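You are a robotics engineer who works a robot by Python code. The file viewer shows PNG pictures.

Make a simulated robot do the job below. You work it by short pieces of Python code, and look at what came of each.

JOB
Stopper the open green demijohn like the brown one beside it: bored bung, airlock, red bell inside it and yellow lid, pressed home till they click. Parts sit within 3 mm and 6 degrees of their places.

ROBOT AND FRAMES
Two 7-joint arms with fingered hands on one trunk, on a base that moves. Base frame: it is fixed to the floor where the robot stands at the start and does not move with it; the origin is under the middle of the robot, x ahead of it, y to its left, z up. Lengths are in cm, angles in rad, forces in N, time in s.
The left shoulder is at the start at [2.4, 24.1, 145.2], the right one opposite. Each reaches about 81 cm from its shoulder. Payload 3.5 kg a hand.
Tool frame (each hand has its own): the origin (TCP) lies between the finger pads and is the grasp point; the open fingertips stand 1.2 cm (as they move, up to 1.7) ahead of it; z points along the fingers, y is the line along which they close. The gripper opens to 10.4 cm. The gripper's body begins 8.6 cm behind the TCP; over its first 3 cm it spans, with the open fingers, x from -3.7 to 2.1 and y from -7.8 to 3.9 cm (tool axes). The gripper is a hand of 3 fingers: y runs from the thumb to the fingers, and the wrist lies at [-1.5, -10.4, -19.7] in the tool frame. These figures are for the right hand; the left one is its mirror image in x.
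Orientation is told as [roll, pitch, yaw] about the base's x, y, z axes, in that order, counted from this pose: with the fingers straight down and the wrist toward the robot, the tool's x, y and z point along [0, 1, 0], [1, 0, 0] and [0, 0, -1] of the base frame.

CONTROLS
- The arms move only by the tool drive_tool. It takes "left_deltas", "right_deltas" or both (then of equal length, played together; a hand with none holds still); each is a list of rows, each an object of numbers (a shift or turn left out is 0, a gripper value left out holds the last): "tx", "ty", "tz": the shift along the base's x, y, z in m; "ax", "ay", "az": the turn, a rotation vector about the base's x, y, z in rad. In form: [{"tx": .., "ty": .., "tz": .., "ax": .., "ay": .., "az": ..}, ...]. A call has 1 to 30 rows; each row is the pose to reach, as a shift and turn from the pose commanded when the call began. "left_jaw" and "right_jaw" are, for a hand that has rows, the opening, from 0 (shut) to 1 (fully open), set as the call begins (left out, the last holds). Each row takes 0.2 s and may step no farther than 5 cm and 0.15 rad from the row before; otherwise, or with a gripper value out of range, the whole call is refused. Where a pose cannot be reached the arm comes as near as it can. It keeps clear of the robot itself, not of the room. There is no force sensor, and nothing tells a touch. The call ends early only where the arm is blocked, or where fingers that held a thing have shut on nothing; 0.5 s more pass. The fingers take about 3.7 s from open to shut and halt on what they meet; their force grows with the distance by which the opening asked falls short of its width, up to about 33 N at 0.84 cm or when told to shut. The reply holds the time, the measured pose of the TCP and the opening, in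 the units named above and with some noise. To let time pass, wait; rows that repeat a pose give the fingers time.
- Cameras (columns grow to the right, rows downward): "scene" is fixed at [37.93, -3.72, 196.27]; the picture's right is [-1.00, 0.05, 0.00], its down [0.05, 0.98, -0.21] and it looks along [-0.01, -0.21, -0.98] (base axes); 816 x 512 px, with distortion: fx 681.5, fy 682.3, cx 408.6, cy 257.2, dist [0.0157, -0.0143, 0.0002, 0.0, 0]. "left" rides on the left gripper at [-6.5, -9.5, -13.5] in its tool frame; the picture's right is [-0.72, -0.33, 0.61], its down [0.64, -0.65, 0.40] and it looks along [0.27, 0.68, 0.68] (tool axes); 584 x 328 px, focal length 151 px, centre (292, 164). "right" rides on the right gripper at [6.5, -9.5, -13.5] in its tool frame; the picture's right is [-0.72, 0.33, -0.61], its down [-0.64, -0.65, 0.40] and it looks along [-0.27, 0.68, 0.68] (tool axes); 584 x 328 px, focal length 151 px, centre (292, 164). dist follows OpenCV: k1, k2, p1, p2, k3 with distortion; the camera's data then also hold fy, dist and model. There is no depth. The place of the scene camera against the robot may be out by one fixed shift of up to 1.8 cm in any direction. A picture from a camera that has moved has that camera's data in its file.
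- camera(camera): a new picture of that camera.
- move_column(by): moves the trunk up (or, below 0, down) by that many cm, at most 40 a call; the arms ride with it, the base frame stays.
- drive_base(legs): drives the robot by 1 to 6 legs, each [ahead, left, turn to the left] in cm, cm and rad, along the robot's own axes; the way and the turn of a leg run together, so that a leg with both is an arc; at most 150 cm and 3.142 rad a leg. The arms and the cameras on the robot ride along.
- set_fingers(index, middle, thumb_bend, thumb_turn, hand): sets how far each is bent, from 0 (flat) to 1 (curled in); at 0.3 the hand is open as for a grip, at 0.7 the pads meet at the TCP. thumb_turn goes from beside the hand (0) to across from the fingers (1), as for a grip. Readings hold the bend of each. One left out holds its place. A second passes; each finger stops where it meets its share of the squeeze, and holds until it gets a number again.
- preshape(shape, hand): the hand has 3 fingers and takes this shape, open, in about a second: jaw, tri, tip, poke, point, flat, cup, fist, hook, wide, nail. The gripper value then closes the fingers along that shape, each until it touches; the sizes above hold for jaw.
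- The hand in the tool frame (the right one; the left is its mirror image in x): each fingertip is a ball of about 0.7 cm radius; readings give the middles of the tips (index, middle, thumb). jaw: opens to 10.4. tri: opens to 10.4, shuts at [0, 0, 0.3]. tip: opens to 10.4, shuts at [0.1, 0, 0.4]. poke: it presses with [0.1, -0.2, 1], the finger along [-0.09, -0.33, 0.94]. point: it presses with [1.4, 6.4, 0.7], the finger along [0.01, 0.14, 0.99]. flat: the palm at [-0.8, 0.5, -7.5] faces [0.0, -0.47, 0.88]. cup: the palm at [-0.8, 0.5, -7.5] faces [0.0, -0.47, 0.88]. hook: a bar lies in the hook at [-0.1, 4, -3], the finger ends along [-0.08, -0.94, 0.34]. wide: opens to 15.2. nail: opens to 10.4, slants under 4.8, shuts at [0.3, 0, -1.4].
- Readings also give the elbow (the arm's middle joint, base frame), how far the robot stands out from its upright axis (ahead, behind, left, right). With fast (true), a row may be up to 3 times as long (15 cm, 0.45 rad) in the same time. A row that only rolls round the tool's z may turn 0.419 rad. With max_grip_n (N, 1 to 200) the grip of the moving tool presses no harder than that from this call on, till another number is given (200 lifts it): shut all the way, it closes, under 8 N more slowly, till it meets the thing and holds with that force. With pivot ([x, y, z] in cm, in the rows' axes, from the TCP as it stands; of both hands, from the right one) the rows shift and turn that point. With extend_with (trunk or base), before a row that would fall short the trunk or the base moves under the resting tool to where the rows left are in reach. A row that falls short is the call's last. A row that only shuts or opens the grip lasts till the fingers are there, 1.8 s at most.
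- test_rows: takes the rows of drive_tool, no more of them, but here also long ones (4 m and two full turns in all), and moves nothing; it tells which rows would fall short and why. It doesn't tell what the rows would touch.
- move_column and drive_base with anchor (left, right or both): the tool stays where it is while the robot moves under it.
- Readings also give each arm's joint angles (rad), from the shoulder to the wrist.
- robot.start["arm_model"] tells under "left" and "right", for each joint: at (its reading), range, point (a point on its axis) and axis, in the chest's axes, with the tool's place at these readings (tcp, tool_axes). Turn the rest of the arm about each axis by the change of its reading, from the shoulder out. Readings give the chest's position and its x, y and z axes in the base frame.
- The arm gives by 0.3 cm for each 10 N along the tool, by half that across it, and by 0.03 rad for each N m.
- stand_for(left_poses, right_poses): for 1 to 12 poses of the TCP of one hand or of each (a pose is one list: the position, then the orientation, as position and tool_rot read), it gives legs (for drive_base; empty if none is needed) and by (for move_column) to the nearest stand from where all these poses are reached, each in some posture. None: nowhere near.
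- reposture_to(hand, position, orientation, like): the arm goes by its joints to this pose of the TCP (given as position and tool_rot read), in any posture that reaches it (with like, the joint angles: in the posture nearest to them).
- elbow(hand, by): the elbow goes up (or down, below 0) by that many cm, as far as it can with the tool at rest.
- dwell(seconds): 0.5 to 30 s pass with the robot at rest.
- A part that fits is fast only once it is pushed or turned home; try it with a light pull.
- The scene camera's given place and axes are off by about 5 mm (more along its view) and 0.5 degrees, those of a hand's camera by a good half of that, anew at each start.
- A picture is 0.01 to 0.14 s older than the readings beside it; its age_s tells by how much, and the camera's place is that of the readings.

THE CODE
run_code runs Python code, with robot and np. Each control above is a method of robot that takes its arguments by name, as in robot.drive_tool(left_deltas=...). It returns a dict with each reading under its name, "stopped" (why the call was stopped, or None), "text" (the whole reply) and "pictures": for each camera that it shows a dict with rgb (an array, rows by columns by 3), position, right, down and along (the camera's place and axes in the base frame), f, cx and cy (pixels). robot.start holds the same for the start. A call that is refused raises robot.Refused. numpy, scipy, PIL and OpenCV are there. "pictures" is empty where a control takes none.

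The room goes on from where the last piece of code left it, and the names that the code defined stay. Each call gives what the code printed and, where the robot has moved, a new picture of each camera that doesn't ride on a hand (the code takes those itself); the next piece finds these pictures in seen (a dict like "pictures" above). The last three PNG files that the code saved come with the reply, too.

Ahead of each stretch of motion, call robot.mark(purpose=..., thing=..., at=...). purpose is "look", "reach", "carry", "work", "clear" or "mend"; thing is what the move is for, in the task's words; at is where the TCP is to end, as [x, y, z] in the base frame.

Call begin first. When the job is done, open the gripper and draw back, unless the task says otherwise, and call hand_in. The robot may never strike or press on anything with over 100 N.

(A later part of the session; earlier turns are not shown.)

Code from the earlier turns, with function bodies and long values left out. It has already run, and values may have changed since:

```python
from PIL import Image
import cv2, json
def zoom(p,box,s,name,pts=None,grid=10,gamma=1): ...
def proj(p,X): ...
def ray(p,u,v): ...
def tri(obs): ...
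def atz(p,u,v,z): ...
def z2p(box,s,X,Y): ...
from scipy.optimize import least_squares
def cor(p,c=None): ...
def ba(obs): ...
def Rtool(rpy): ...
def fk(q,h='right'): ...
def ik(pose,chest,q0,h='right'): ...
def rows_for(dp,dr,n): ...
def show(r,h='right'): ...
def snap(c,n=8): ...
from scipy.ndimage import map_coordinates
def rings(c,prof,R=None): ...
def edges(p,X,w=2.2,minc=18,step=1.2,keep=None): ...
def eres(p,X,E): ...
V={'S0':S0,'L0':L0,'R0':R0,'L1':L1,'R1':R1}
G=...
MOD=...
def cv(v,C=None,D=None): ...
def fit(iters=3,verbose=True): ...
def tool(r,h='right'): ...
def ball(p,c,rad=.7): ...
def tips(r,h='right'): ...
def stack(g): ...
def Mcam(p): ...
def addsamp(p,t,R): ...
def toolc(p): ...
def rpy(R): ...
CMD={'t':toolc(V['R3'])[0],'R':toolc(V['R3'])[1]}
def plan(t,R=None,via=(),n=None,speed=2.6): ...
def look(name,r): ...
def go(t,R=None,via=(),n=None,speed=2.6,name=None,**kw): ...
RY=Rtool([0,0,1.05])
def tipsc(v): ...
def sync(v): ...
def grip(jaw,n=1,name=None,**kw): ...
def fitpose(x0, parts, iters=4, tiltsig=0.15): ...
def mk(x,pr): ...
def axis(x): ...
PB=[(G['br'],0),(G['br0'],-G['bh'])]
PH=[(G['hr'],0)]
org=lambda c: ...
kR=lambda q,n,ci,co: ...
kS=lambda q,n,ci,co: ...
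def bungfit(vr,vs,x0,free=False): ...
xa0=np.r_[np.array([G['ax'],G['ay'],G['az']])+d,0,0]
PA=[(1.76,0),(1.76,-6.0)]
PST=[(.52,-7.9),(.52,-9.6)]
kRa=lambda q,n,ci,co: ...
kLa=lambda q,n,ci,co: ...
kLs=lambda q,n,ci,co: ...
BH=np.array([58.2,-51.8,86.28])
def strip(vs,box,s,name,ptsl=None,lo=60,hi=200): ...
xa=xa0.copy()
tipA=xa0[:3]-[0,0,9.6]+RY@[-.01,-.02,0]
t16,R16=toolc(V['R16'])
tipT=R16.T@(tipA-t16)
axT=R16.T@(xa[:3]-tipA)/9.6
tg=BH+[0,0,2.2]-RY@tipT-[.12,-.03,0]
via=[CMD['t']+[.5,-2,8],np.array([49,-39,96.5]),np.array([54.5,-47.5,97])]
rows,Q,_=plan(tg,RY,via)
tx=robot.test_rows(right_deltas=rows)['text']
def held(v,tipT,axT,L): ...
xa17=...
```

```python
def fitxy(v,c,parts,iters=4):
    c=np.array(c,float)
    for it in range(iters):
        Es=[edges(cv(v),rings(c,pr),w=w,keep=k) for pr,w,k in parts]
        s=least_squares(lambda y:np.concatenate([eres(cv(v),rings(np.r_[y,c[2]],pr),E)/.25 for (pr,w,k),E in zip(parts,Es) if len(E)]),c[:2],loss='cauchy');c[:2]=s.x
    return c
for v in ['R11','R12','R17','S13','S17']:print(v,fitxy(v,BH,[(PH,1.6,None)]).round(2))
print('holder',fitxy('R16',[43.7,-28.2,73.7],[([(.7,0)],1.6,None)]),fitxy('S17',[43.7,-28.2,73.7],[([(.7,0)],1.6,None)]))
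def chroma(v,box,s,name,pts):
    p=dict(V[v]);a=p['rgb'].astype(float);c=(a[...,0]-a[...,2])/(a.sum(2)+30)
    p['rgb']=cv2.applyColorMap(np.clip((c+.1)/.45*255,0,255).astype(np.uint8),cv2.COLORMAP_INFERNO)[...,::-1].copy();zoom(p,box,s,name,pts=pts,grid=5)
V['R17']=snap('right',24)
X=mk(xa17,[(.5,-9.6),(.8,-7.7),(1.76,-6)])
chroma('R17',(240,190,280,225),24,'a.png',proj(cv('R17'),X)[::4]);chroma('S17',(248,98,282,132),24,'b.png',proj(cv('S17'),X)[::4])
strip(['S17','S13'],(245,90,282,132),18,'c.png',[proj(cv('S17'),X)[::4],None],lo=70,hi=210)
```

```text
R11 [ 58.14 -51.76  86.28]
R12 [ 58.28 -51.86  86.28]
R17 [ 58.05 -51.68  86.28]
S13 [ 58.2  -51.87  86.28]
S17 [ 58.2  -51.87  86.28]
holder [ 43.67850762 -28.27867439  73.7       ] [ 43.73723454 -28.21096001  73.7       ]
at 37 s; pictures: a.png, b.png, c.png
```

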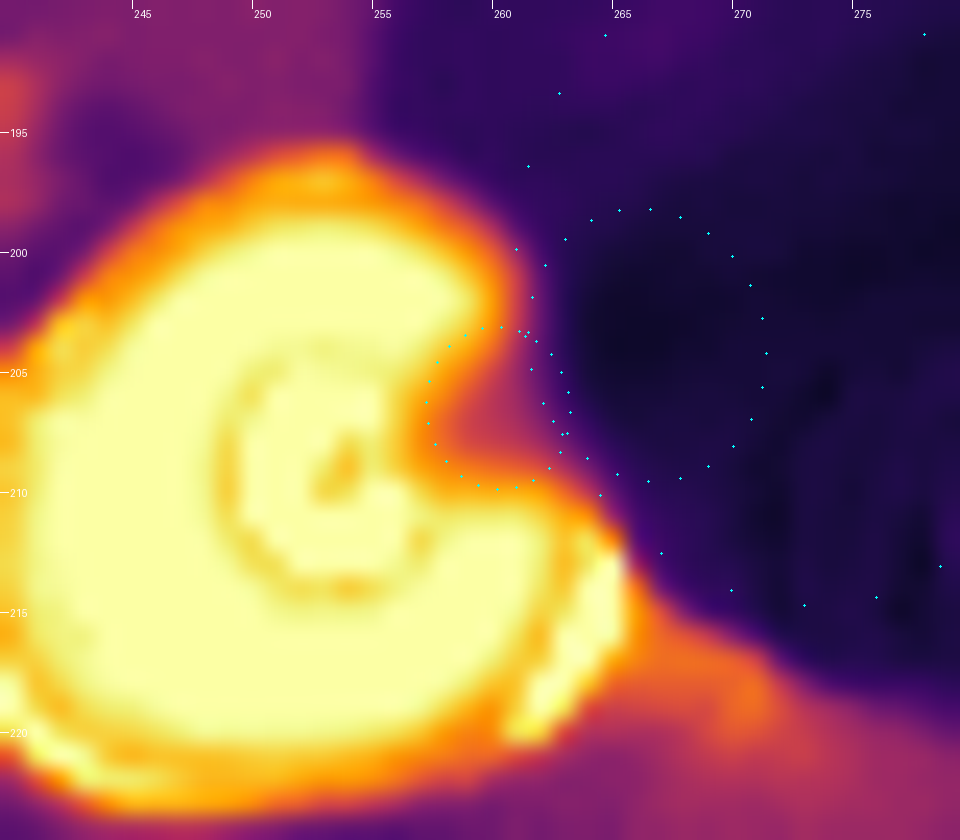

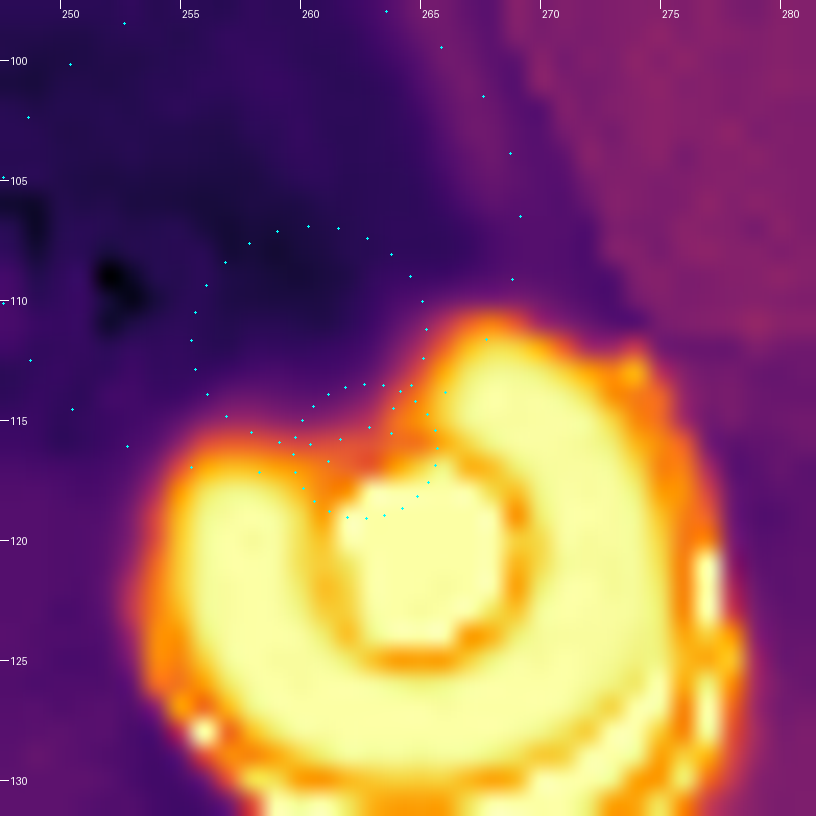

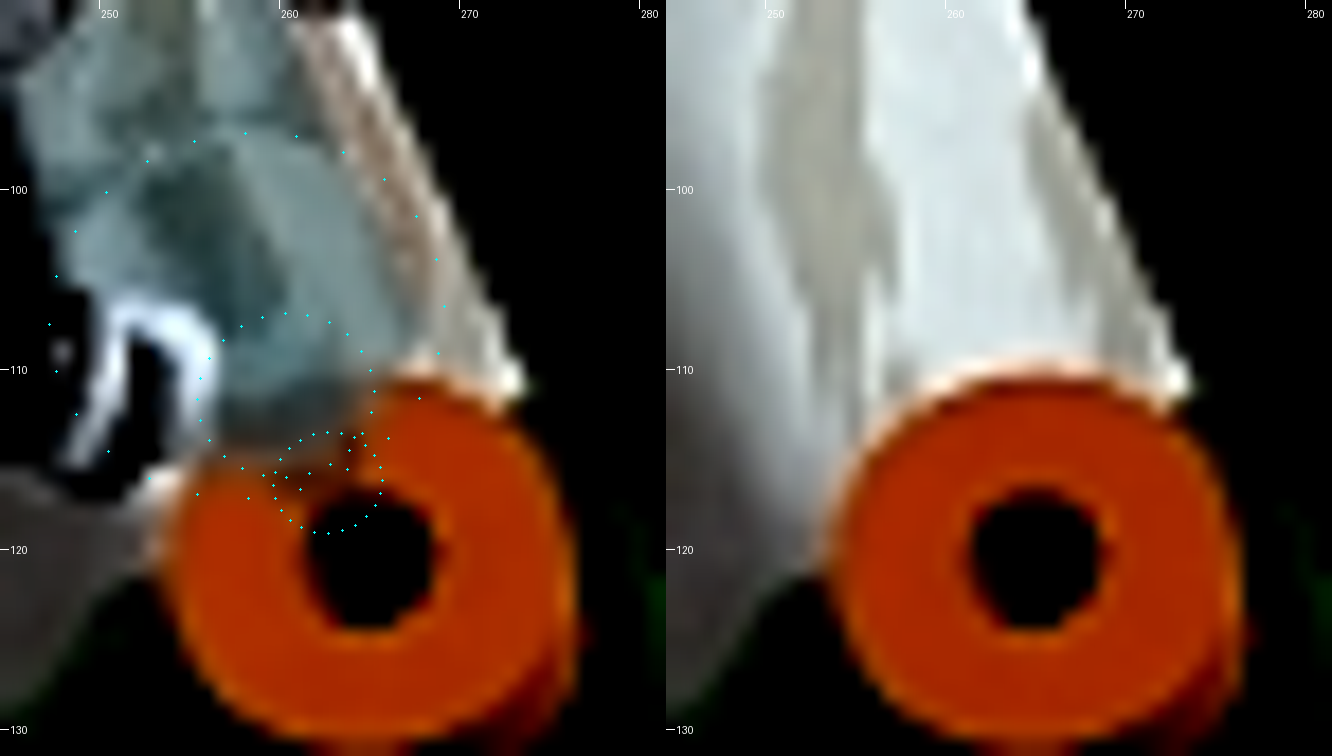

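```python
r=go(CMD['t']+[-.08,-.03,-1.85],RY,n=4,name='R18');V['S18']=snap('scene',16);V['R18']=snap('right',20)
def airshow(vr,vs):
    x=held(vr,tipT,axT,9.6);print('tip',(x[:3]-9.6*axis(x)).round(2))
    kk=lambda q,n,ci,co:org(ci) and not org(co) and n[0]<.2
    print('bung by',vr,fitxy(vr,BH,[([(G['br'],0),(1.7,-1.55)],2,kk)]).round(2))
    X=np.vstack([mk(x,[(.5,-9.6),(.8,-7.7),(1.76,-6),(1.76,0)]),rings(BH,[(1.91,0)])])
    zoom(V[vr],(238,170,313,228),14,'a.png',pts=proj(cv(vr),X)[::6]);zoom(V[vs],(238,85,285,138),18,'b.png',pts=proj(cv(vs),X)[::6],gamma=.8)
print('ref',fitxy('R17',BH,[([(G['br'],0),(1.7,-1.55)],2,lambda q,n,ci,co:org(ci) and not org(co) and n[0]<.2)]).round(2))
airshow('R18','S18')
```

```text
t 38.2 stopped None pos [58.15, -51.89, 94.1] rot [-0.003, 0.0, 1.049] open 2.35 tips [[0.73, 1.81, 0.38], [-0.95, 1.99, 0.37], [0.04, -2.34, 0.3]] bend [0.6, 0.6, 0.58, 1.0]
R18 cam-tool [ 58.05 -51.74  94.18] [-0.0016  0.0009  1.0485] cmd [ 57.95 -51.73  94.08] [0.   0.   1.05]
ref [ 57.96 -51.73  86.28]
tip [ 58.1  -51.83  86.73]
bung by R18 [ 58.01 -51.76  86.28]
at 38 s; pictures: scene, a.png, b.png
```

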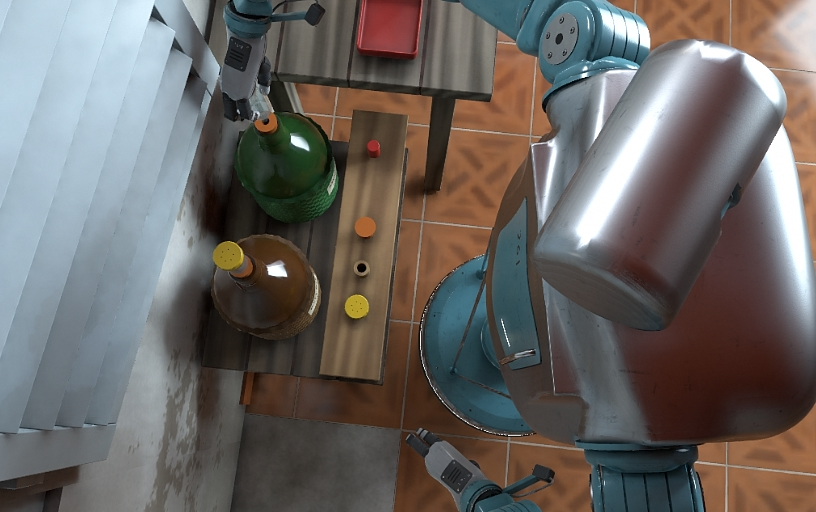

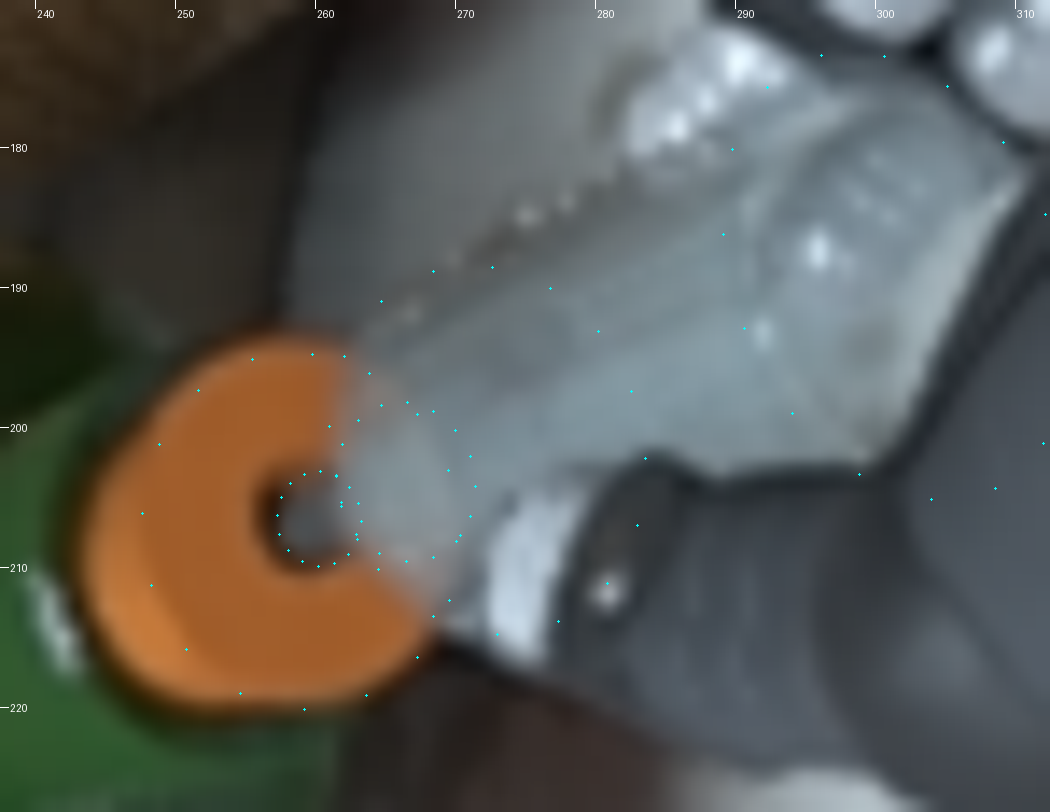

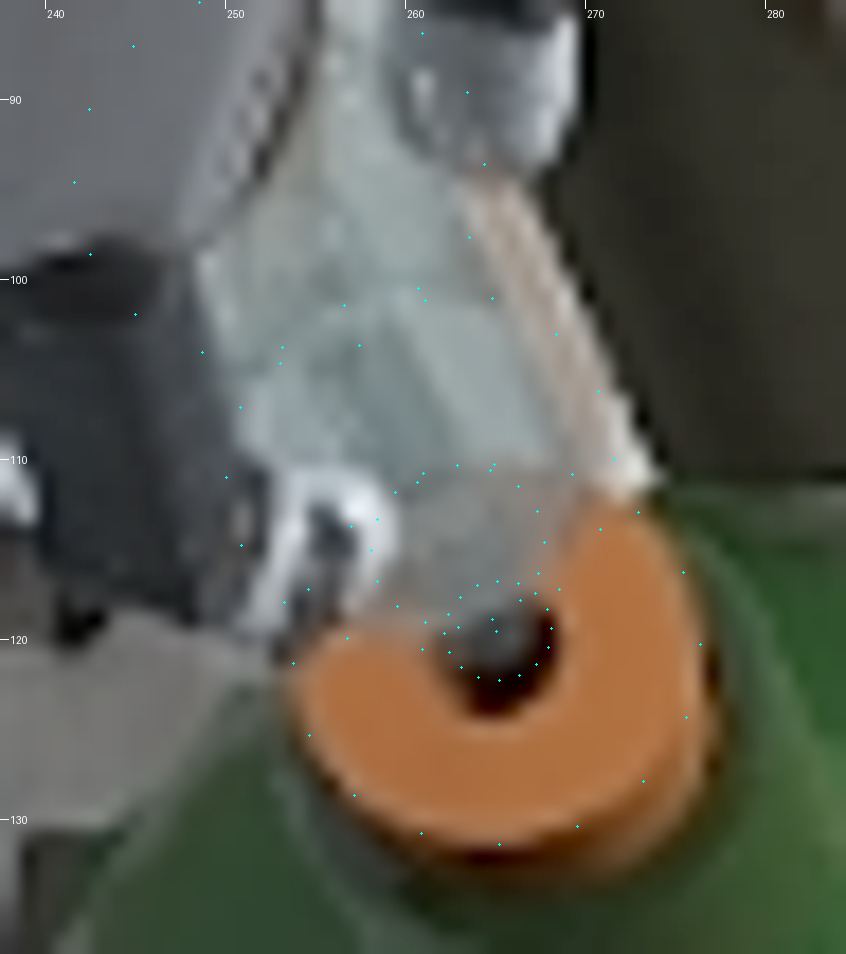

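```python
tg=CMD['t']+[0,.08,-2.25]
robot.mark(purpose='work',thing='airlock',at=tg.round(1).tolist())
r=go(tg,RY,n=6,name='R19');V['S19']=snap('scene',16);V['R19']=snap('right',20)
airshow('R19','S19')
```

```text
t 39.5 stopped None pos [58.1, -51.67, 92.1] rot [-0.003, -0.002, 1.049] open 2.38 tips [[0.73, 1.81, 0.38], [-0.95, 1.99, 0.37], [0.02, -2.29, 0.31]] bend [0.6, 0.61, 0.58, 1.0]
R19 cam-tool [ 57.91 -51.49  92.03] [-0.0024 -0.0027  1.0492] cmd [ 57.95 -51.65  91.83] [0.   0.   1.05]
tip [ 57.98 -51.55  84.58]
bung by R19 [ 57.97 -51.64  86.28]
at 40 s; pictures: scene, a.png, b.png
```

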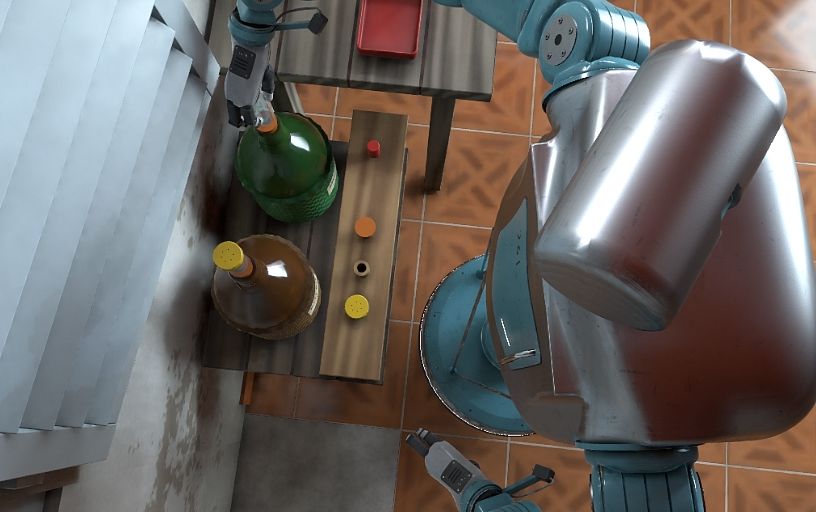

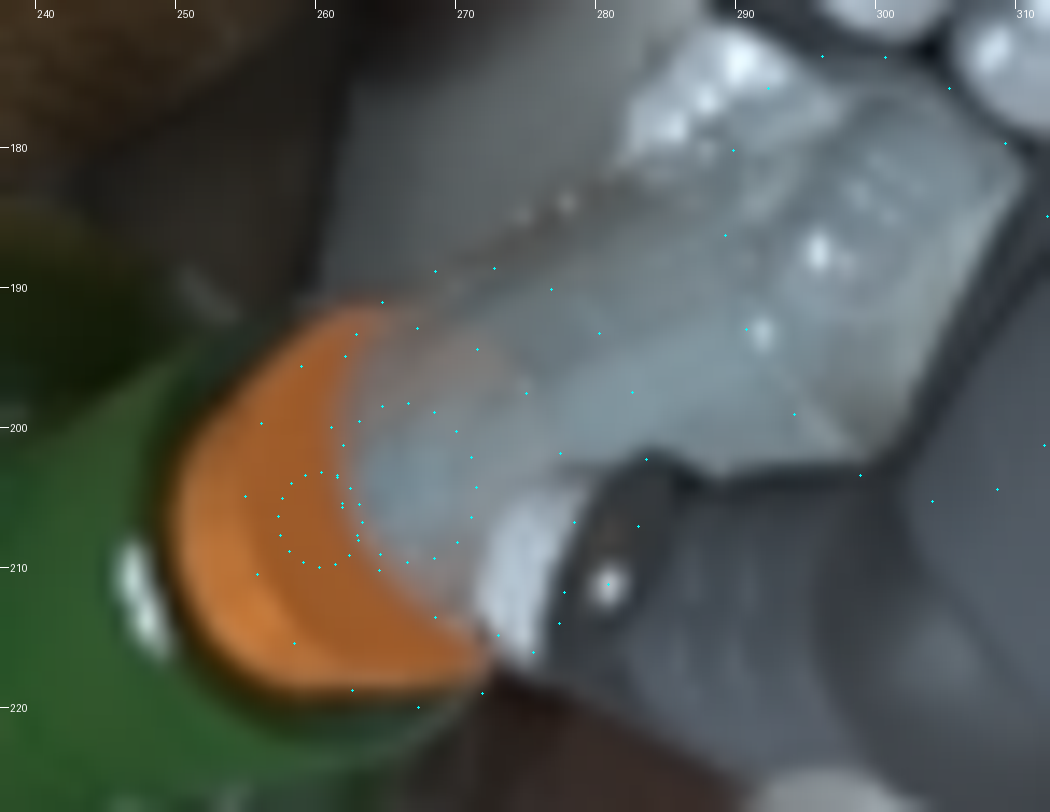

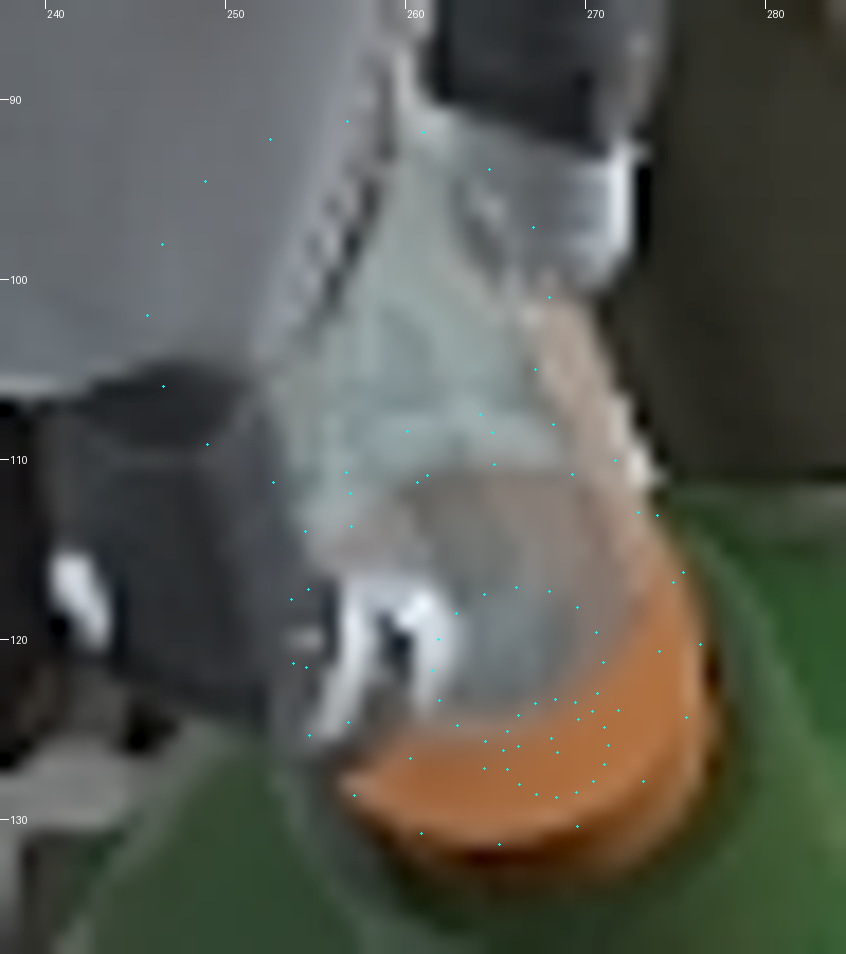

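```python
tg=CMD['t']+[.03,-.02,-.65]
robot.mark(purpose='work',thing='airlock',at=tg.round(1).tolist())
r=go(tg,RY,n=4,name='R20');V['S20']=snap('scene',12);V['R20']=snap('right',12)
z20=(toolc(V['R20'])[0][2]+r['right_position'][2])/2
tg=np.r_[CMD['t'][:2],z20+.38]
robot.mark(purpose='work',thing='airlock',at=tg.round(1).tolist())
r=go(tg,RY,n=4,name='R21');V['S21']=snap('scene',12);V['R21']=snap('right',12)
airshow('R20','S20');airshow('R21','S21')
strip(['R19','R20','R21','R21'],(240,165,315,228),10,'a.png',lo=20,hi=220)
strip(['S19','S20','S21','S21'],(238,85,285,138),12,'b.png',lo=20,hi=220)
```

```text
t 40.5 stopped None pos [58.13, -51.47, 91.92] rot [-0.005, -0.002, 1.047] open 2.4 tips [[0.73, 1.81, 0.38], [-0.95, 1.99, 0.37], [0.02, -2.29, 0.31]] bend [0.61, 0.61, 0.58, 1.0]
R20 cam-tool [ 58.12 -51.46  91.87] [-0.0041 -0.0018  1.0486] cmd [ 57.98 -51.67  91.18] [0.   0.   1.05]
t 41.7 stopped None pos [58.22, -51.68, 92.39] rot [-0.002, 0.001, 1.047] open 2.39 tips [[0.73, 1.81, 0.38], [-0.95, 1.99, 0.37], [0.02, -2.29, 0.31]] bend [0.61, 0.61, 0.58, 1.0]
R21 cam-tool [ 58.13 -51.7   92.29] [-0.0026  0.0016  1.0482] cmd [ 57.98 -51.67  92.28] [0.   0.   1.05]
tip [ 58.21 -51.53  84.43]
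bung by R20 [ 58.03 -51.65  86.28]
tip [ 58.18 -51.79  84.84]
bung by R21 [ 58.14 -51.81  86.28]
at 42 s; pictures: scene, a.png, b.png
```

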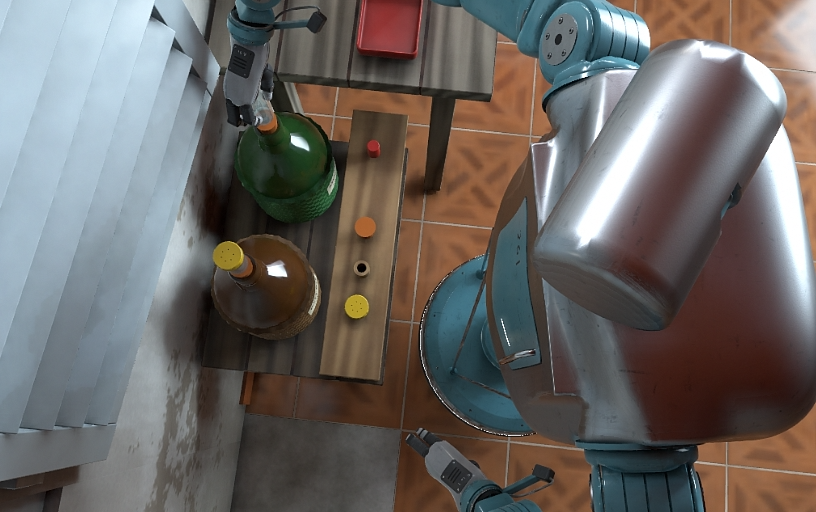

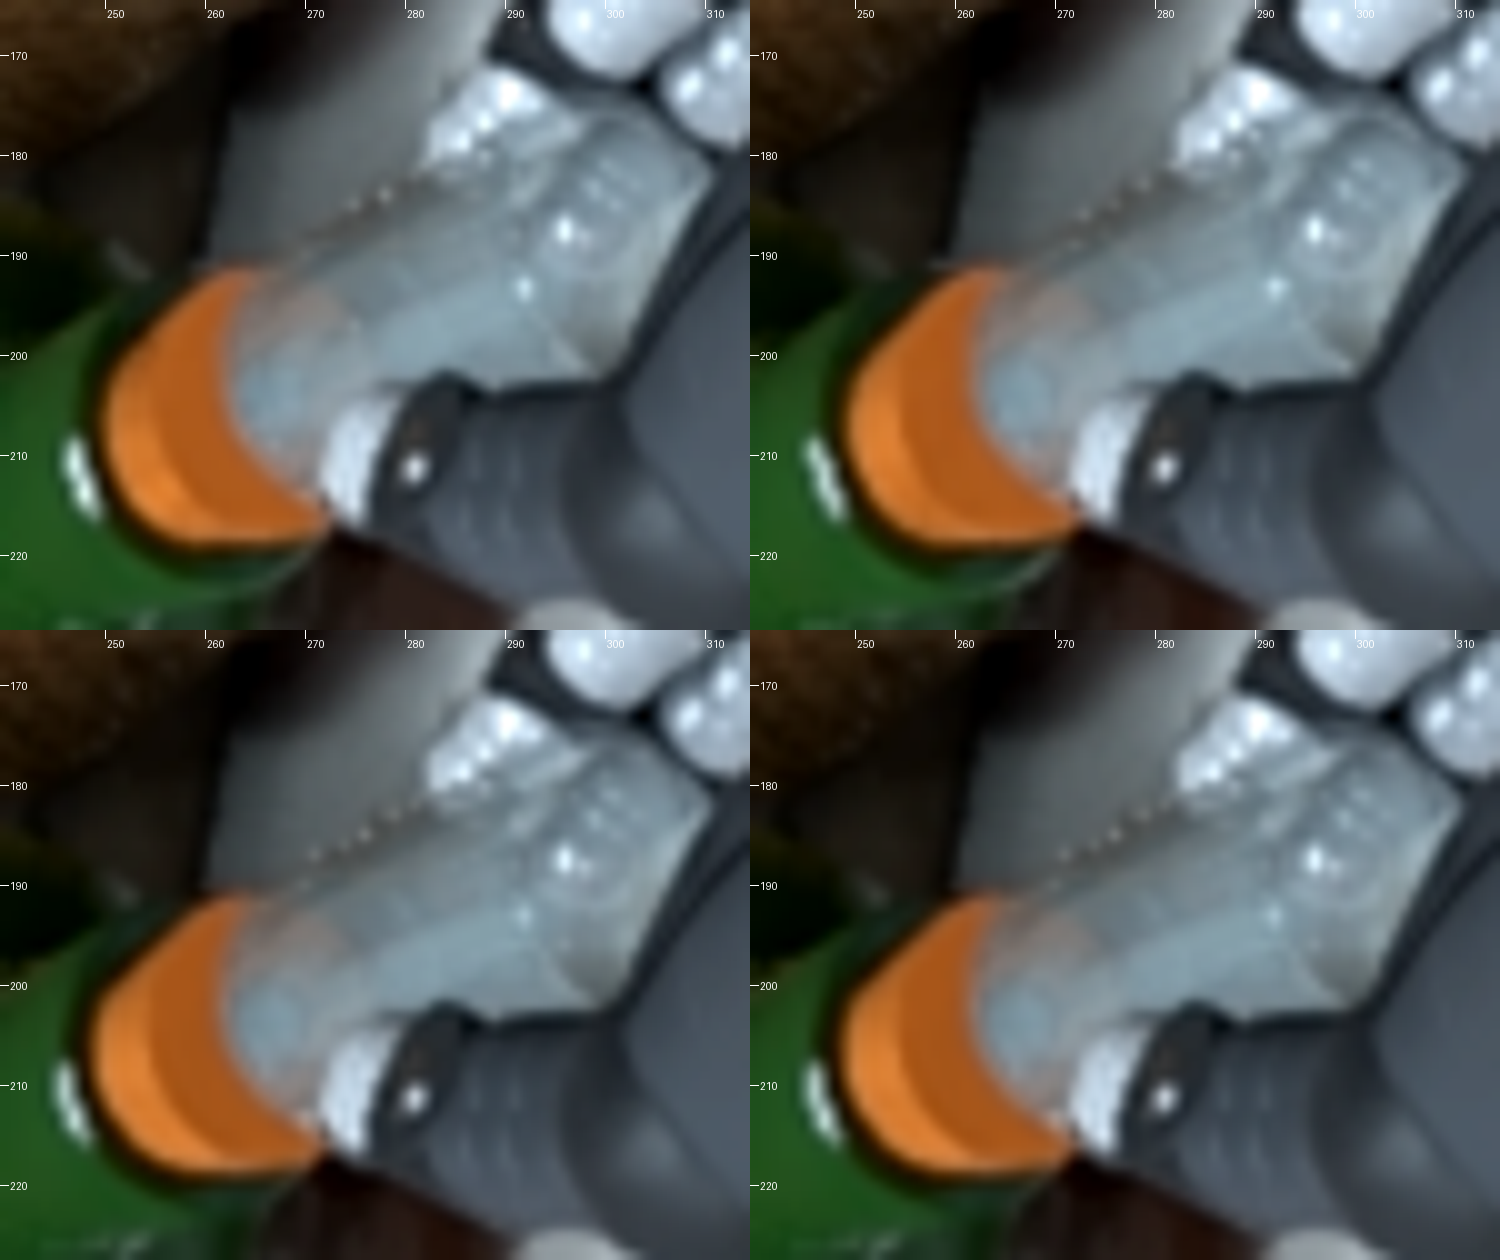

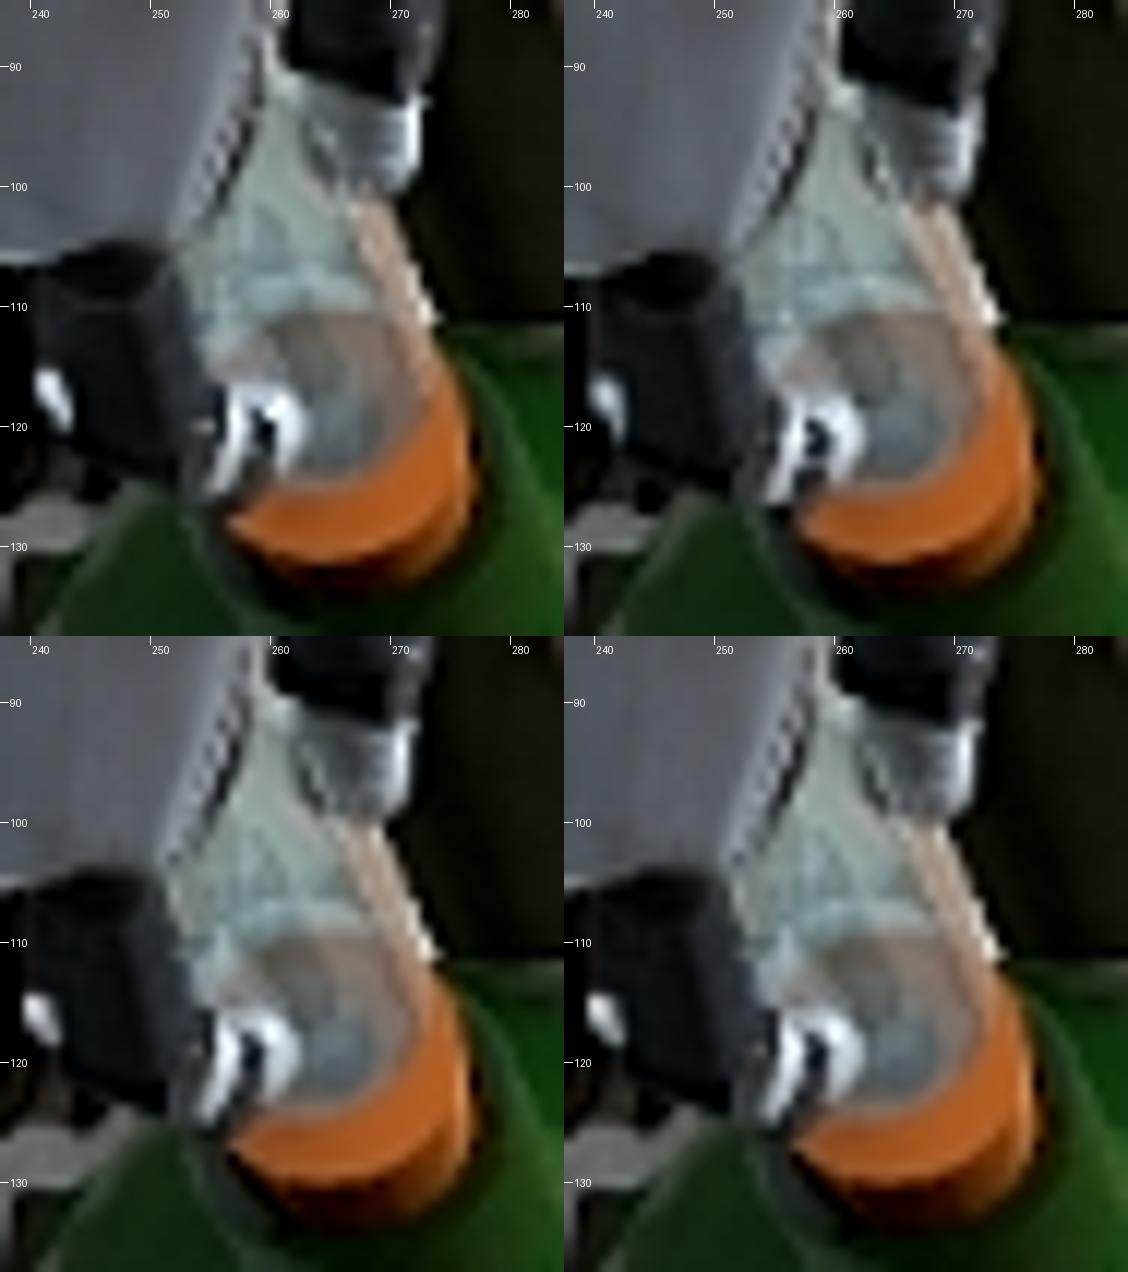

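```python
def shift(va,vb,box):
    a=V[va]['rgb'].astype(float);b=V[vb]['rgb'].astype(float);ys,xs=np.mgrid[box[1]:box[3],box[0]:box[2]]
    f=lambda d:np.concatenate([(d[2]*map_coordinates(b[...,k],[ys+d[1],xs+d[0]],order=3)-a[ys,xs,k]).ravel() for k in range(3)])
    return least_squares(f,[.01,.01,1],diff_step=None).x[:2].round(2)
for v in ['S19','S20','S21']:
    print(v,'bung low edge',shift('S13',v,(260,127,279,134)),'jar',shift('S13',v,(286,130,314,155)),'label',shift('S13',v,(322,155,342,198)))
for v in ['R20','R21']:
    print(v,'neck glint',shift('R19',v,(242,205,250,219)),'bung top',shift('R19',v,(254,188,264,198)),'cup edge',shift('R19',v,(258,198,268,213)))
strip(['S13','S19','S20','S21'],(245,100,290,142),14,'a.png',lo=0,hi=170)
```

```text
S19 bung low edge [0.02 0.05] jar [-0. -0.] label [ 0.01 -0.01]
S20 bung low edge [0.03 0.04] jar [-0. -0.] label [0. 0.]
S21 bung low edge [ 0.42 -1.05] jar [-0. -0.] label [ 0.01 -0.01]
R20 neck glint [-0.68 -0.16] bung top [-0.39 -0.29] cup edge [-0.29 -0.23]
R21 neck glint [-1.07 -0.37] bung top [-0.13 -0.56] cup edge [-0.4  -0.22]
at 42 s; pictures: a.png
```

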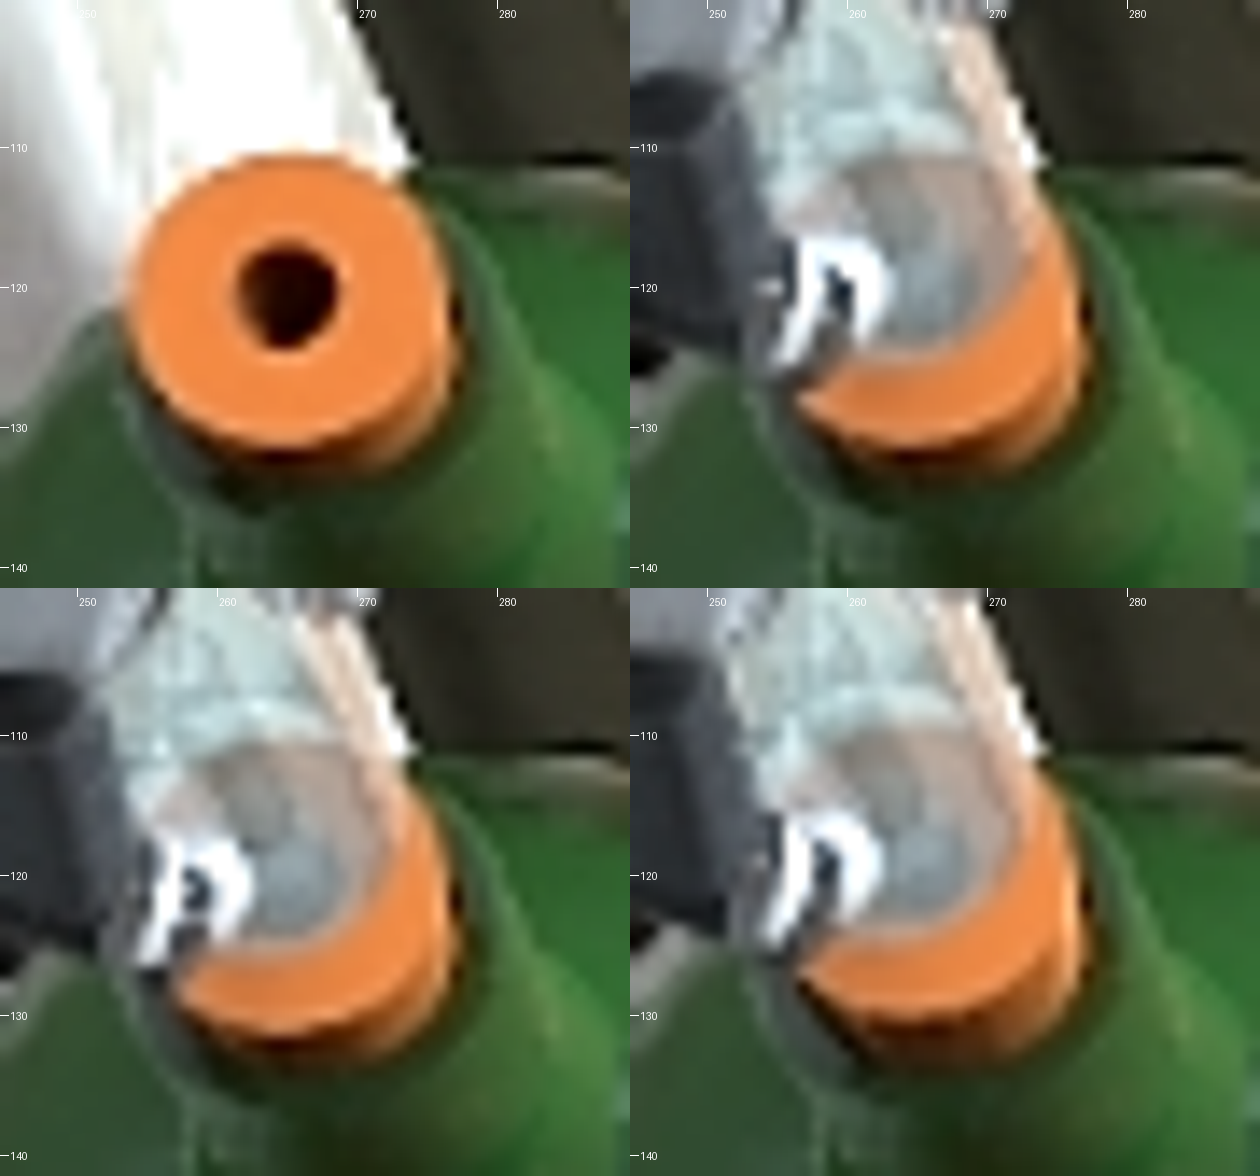

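```python
tg=CMD['t']+[0,0,2.4]
robot.mark(purpose='mend',thing='bored bung',at=tg.round(1).tolist())
r=go(tg,RY,n=4,name='R22');V['S22']=snap('scene',16);V['R22']=snap('right',16)
xa22=held('R22',tipT,axT,9.6);print(xa22)
kb=lambda q,n,ci,co:org(ci) and not org(co) and co[0]<70
xb22=fitpose(np.r_[xa22[:3]-7.75*axis(xa22),0,0],[('R22',PB,2,kb),('S22',PB,1.6,kb)],tiltsig=.02)
kn=lambda q,n,ci,co:co[1]>co[0] and ci[1]>ci[0]
NKr=rings([G['nx'],G['ny'],G['nz']],[(1.75,0),(2.3,0)])
X=np.vstack([mk(xa22,PA),mk(xb22,PB),NKr])
zoom(V['R22'],(228,170,313,232),12,'a.png',pts=proj(cv('R22'),X)[::6],gamma=.7);zoom(V['S22'],(238,85,288,142),17,'b.png',pts=proj(cv('S22'),X)[::6],gamma=.7)
```

```text
t 42.8 stopped None pos [58.22, -51.67, 94.66] rot [-0.002, 0.001, 1.047] open 2.38 tips [[0.81, 1.79, 0.37], [-0.98, 1.85, 0.43], [0.18, -2.33, 0.28]] bend [0.61, 0.61, 0.58, 1.0]
R22 cam-tool [ 58.13 -51.68  94.67] [-0.002   0.0005  1.0483] cmd [ 57.98 -51.67  94.68] [0.   0.   1.05]
[ 58.17582756 -51.83921251  96.82651303   0.00760437  -0.00124169]
pose [ 58.13 -51.75  89.09] tilt deg [-1.  -1.3] sd [0.028 0.017 0.067 0.008 0.01 ] [(18, 0.16), (18, 0.31)]
at 43 s; pictures: scene, a.png, b.png
```

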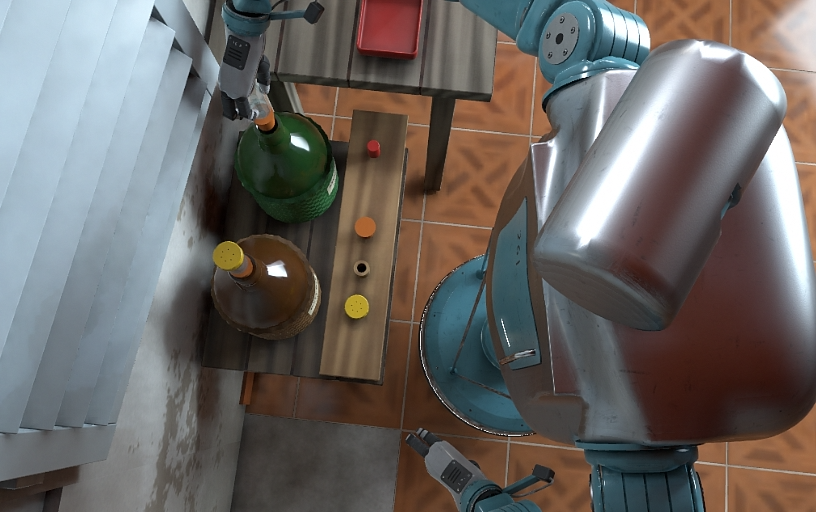

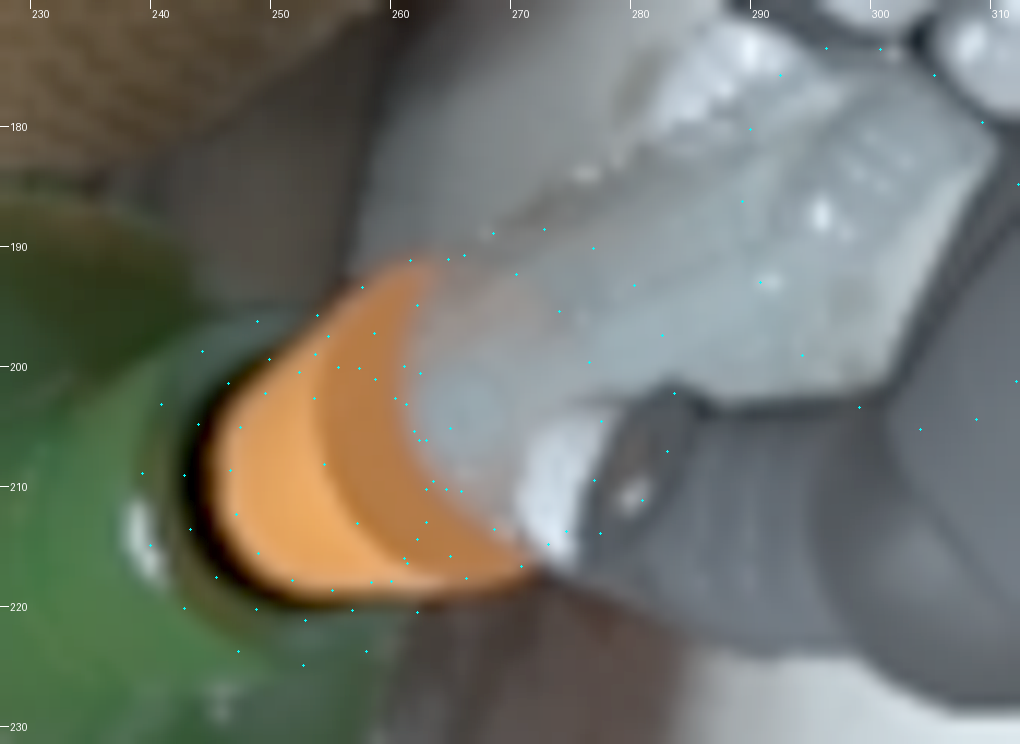

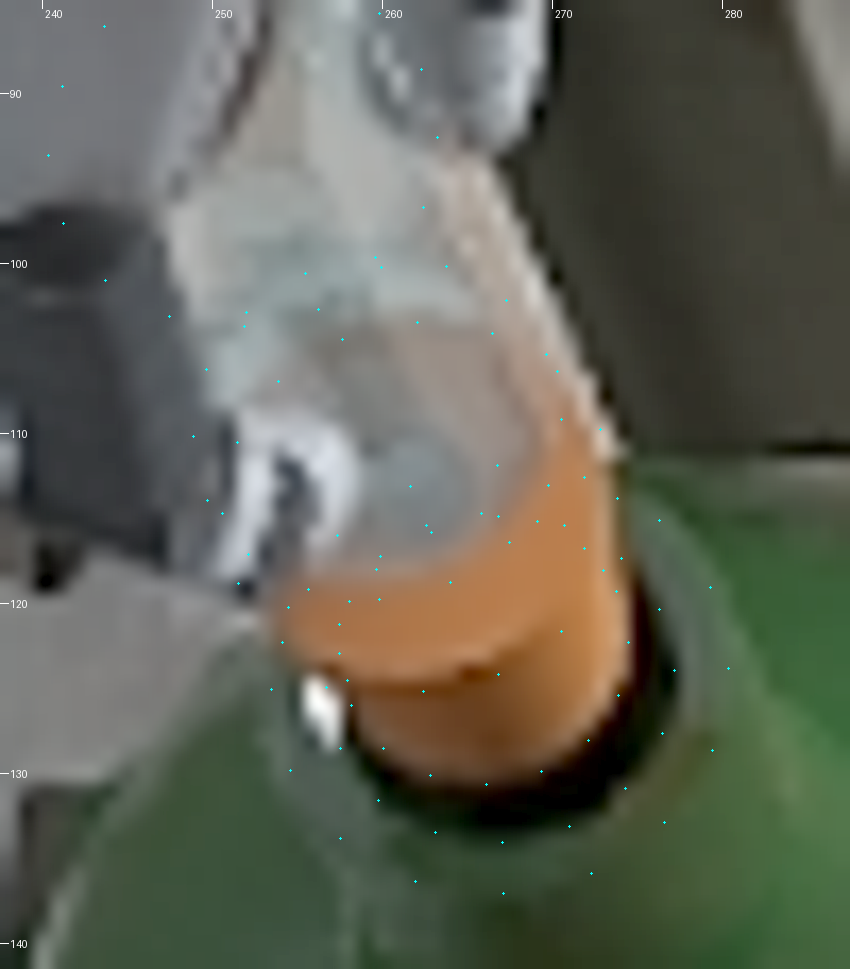

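```python
tg=np.array([57.96,-51.78,91.05])
robot.mark(purpose='mend',thing='bored bung',at=tg.round(1).tolist())
r=go(tg,RY,via=[np.array([57.99,-51.68,92.3]),np.array([57.99,-51.68,91.9])],n=9,name='R23');V['S23']=snap('scene',16);V['R23']=snap('right',16)
def rep(v):print(v,'bung low edge',shift('S13',v,(260,127,279,134)),'jar',shift('S13',v,(286,130,314,155)),'hand',shift('S20',v,(236,112,252,126)),'cup',shift('S20',v,(263,116,275,127)))
rep('S23')
strip(['S20','S23'],(238,85,285,138),14,'b.png',lo=10,hi=220);strip(['R20','R23'],(240,165,315,228),10,'a.png',lo=20,hi=220)
```

```text
t 44.9 stopped None pos [58.19, -51.51, 91.86] rot [-0.007, -0.002, 1.046] open 2.46 tips [[0.81, 1.79, 0.37], [-1.04, 1.97, 0.28], [0.18, -2.33, 0.28]] bend [0.61, 0.61, 0.58, 1.0]
R23 cam-tool [ 58.2  -51.58  91.81] [-0.0066 -0.0059  1.0471] cmd [ 57.96 -51.78  91.05] [0.   0.   1.05]
S23 bung low edge [-0.05  0.16] jar [-0. -0.] hand [-0.25  0.07] cup [-0.02  0.05]
at 45 s; pictures: scene, b.png, a.png
```

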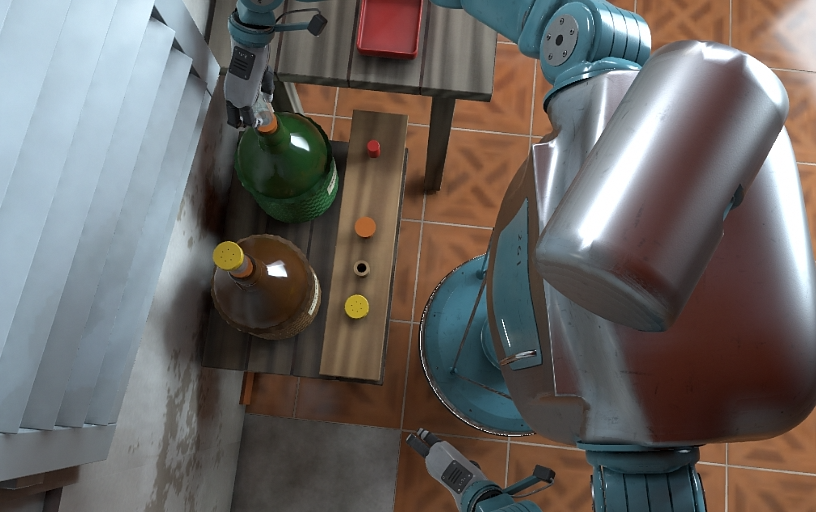

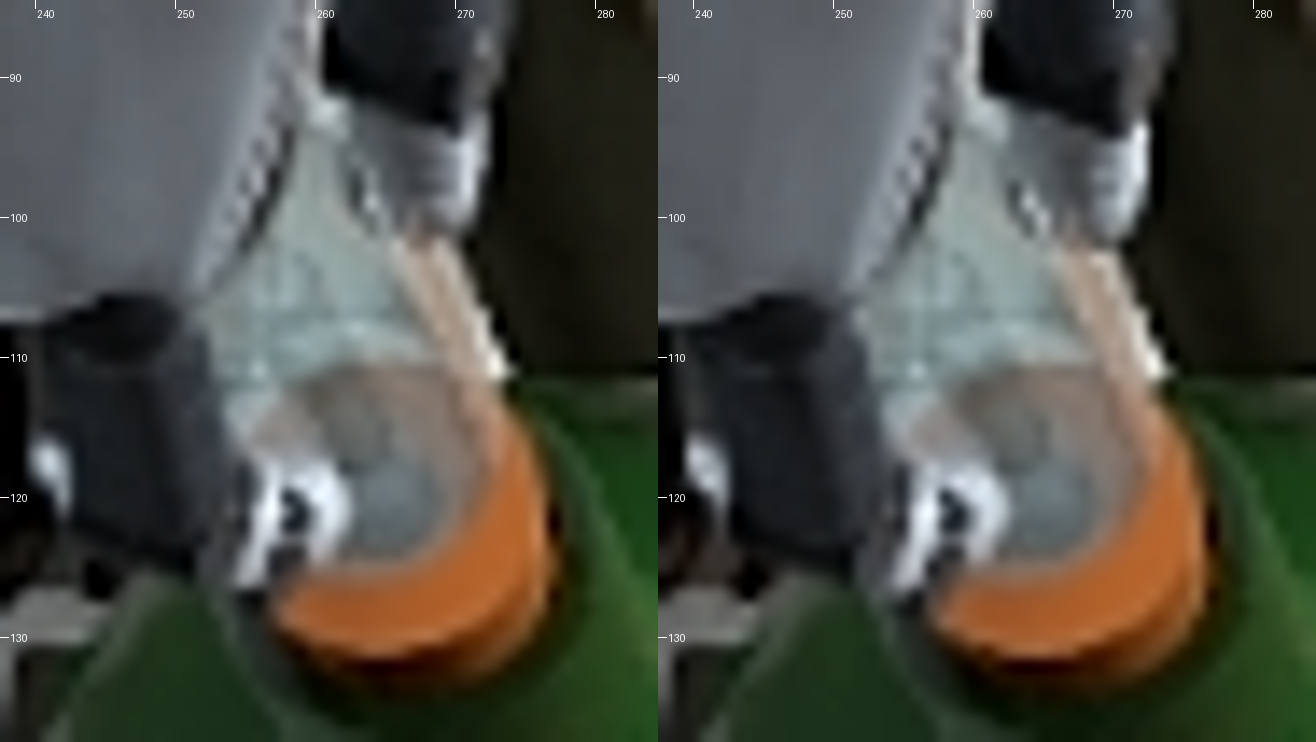

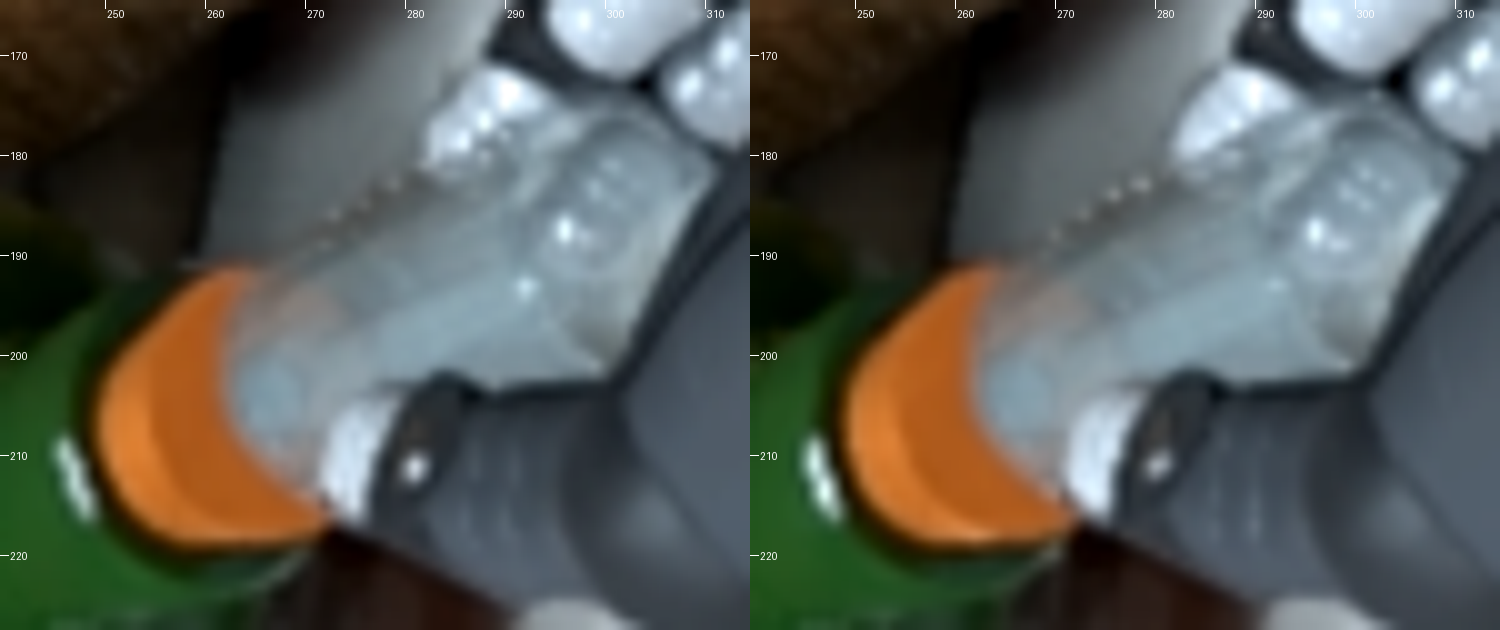

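```python
tg=np.array([58.01,-51.68,92.08])
robot.mark(purpose='work',thing='airlock',at=tg.round(1).tolist())
r=go(tg,RY,n=5,name='R24');V['S24']=snap('scene',16);V['R24']=snap('right',16)
rep('S24');rep('S21')
for v in ['R23','R24']:
    print(v,'neck glint',shift('R19',v,(242,205,250,219)),'bung top',shift('R19',v,(254,188,264,198)),'cup edge',shift('R19',v,(258,198,268,213)))
strip(['S23','S24'],(238,85,285,138),14,'b.png',lo=10,hi=220)
```

```text
t 46.3 stopped None pos [58.26, -51.68, 92.15] rot [-0.001, 0.003, 1.047] open 2.4 tips [[0.72, 1.91, 0.37], [-1.12, 1.89, 0.38], [0.15, -2.31, 0.32]] bend [0.61, 0.61, 0.58, 1.0]
R24 cam-tool [ 58.13 -51.64  92.22] [-0.0033  0.0003  1.0484] cmd [ 58.01 -51.68  92.08] [0.   0.   1.05]
S24 bung low edge [ 0.37 -1.01] jar [ 0. -0.] hand [-0.88 -1.68] cup [-0.14 -1.22]
S21 bung low edge [ 0.42 -1.05] jar [-0. -0.] hand [-0.34 -1.69] cup [-0.11 -1.2 ]
R23 neck glint [-1.    0.02] bung top [-0.48 -0.45] cup edge [-0.44 -0.35]
R24 neck glint [-1.17 -0.17] bung top [-0.18 -0.59] cup edge [-0.51 -0.15]
at 46 s; pictures: scene, b.png
```

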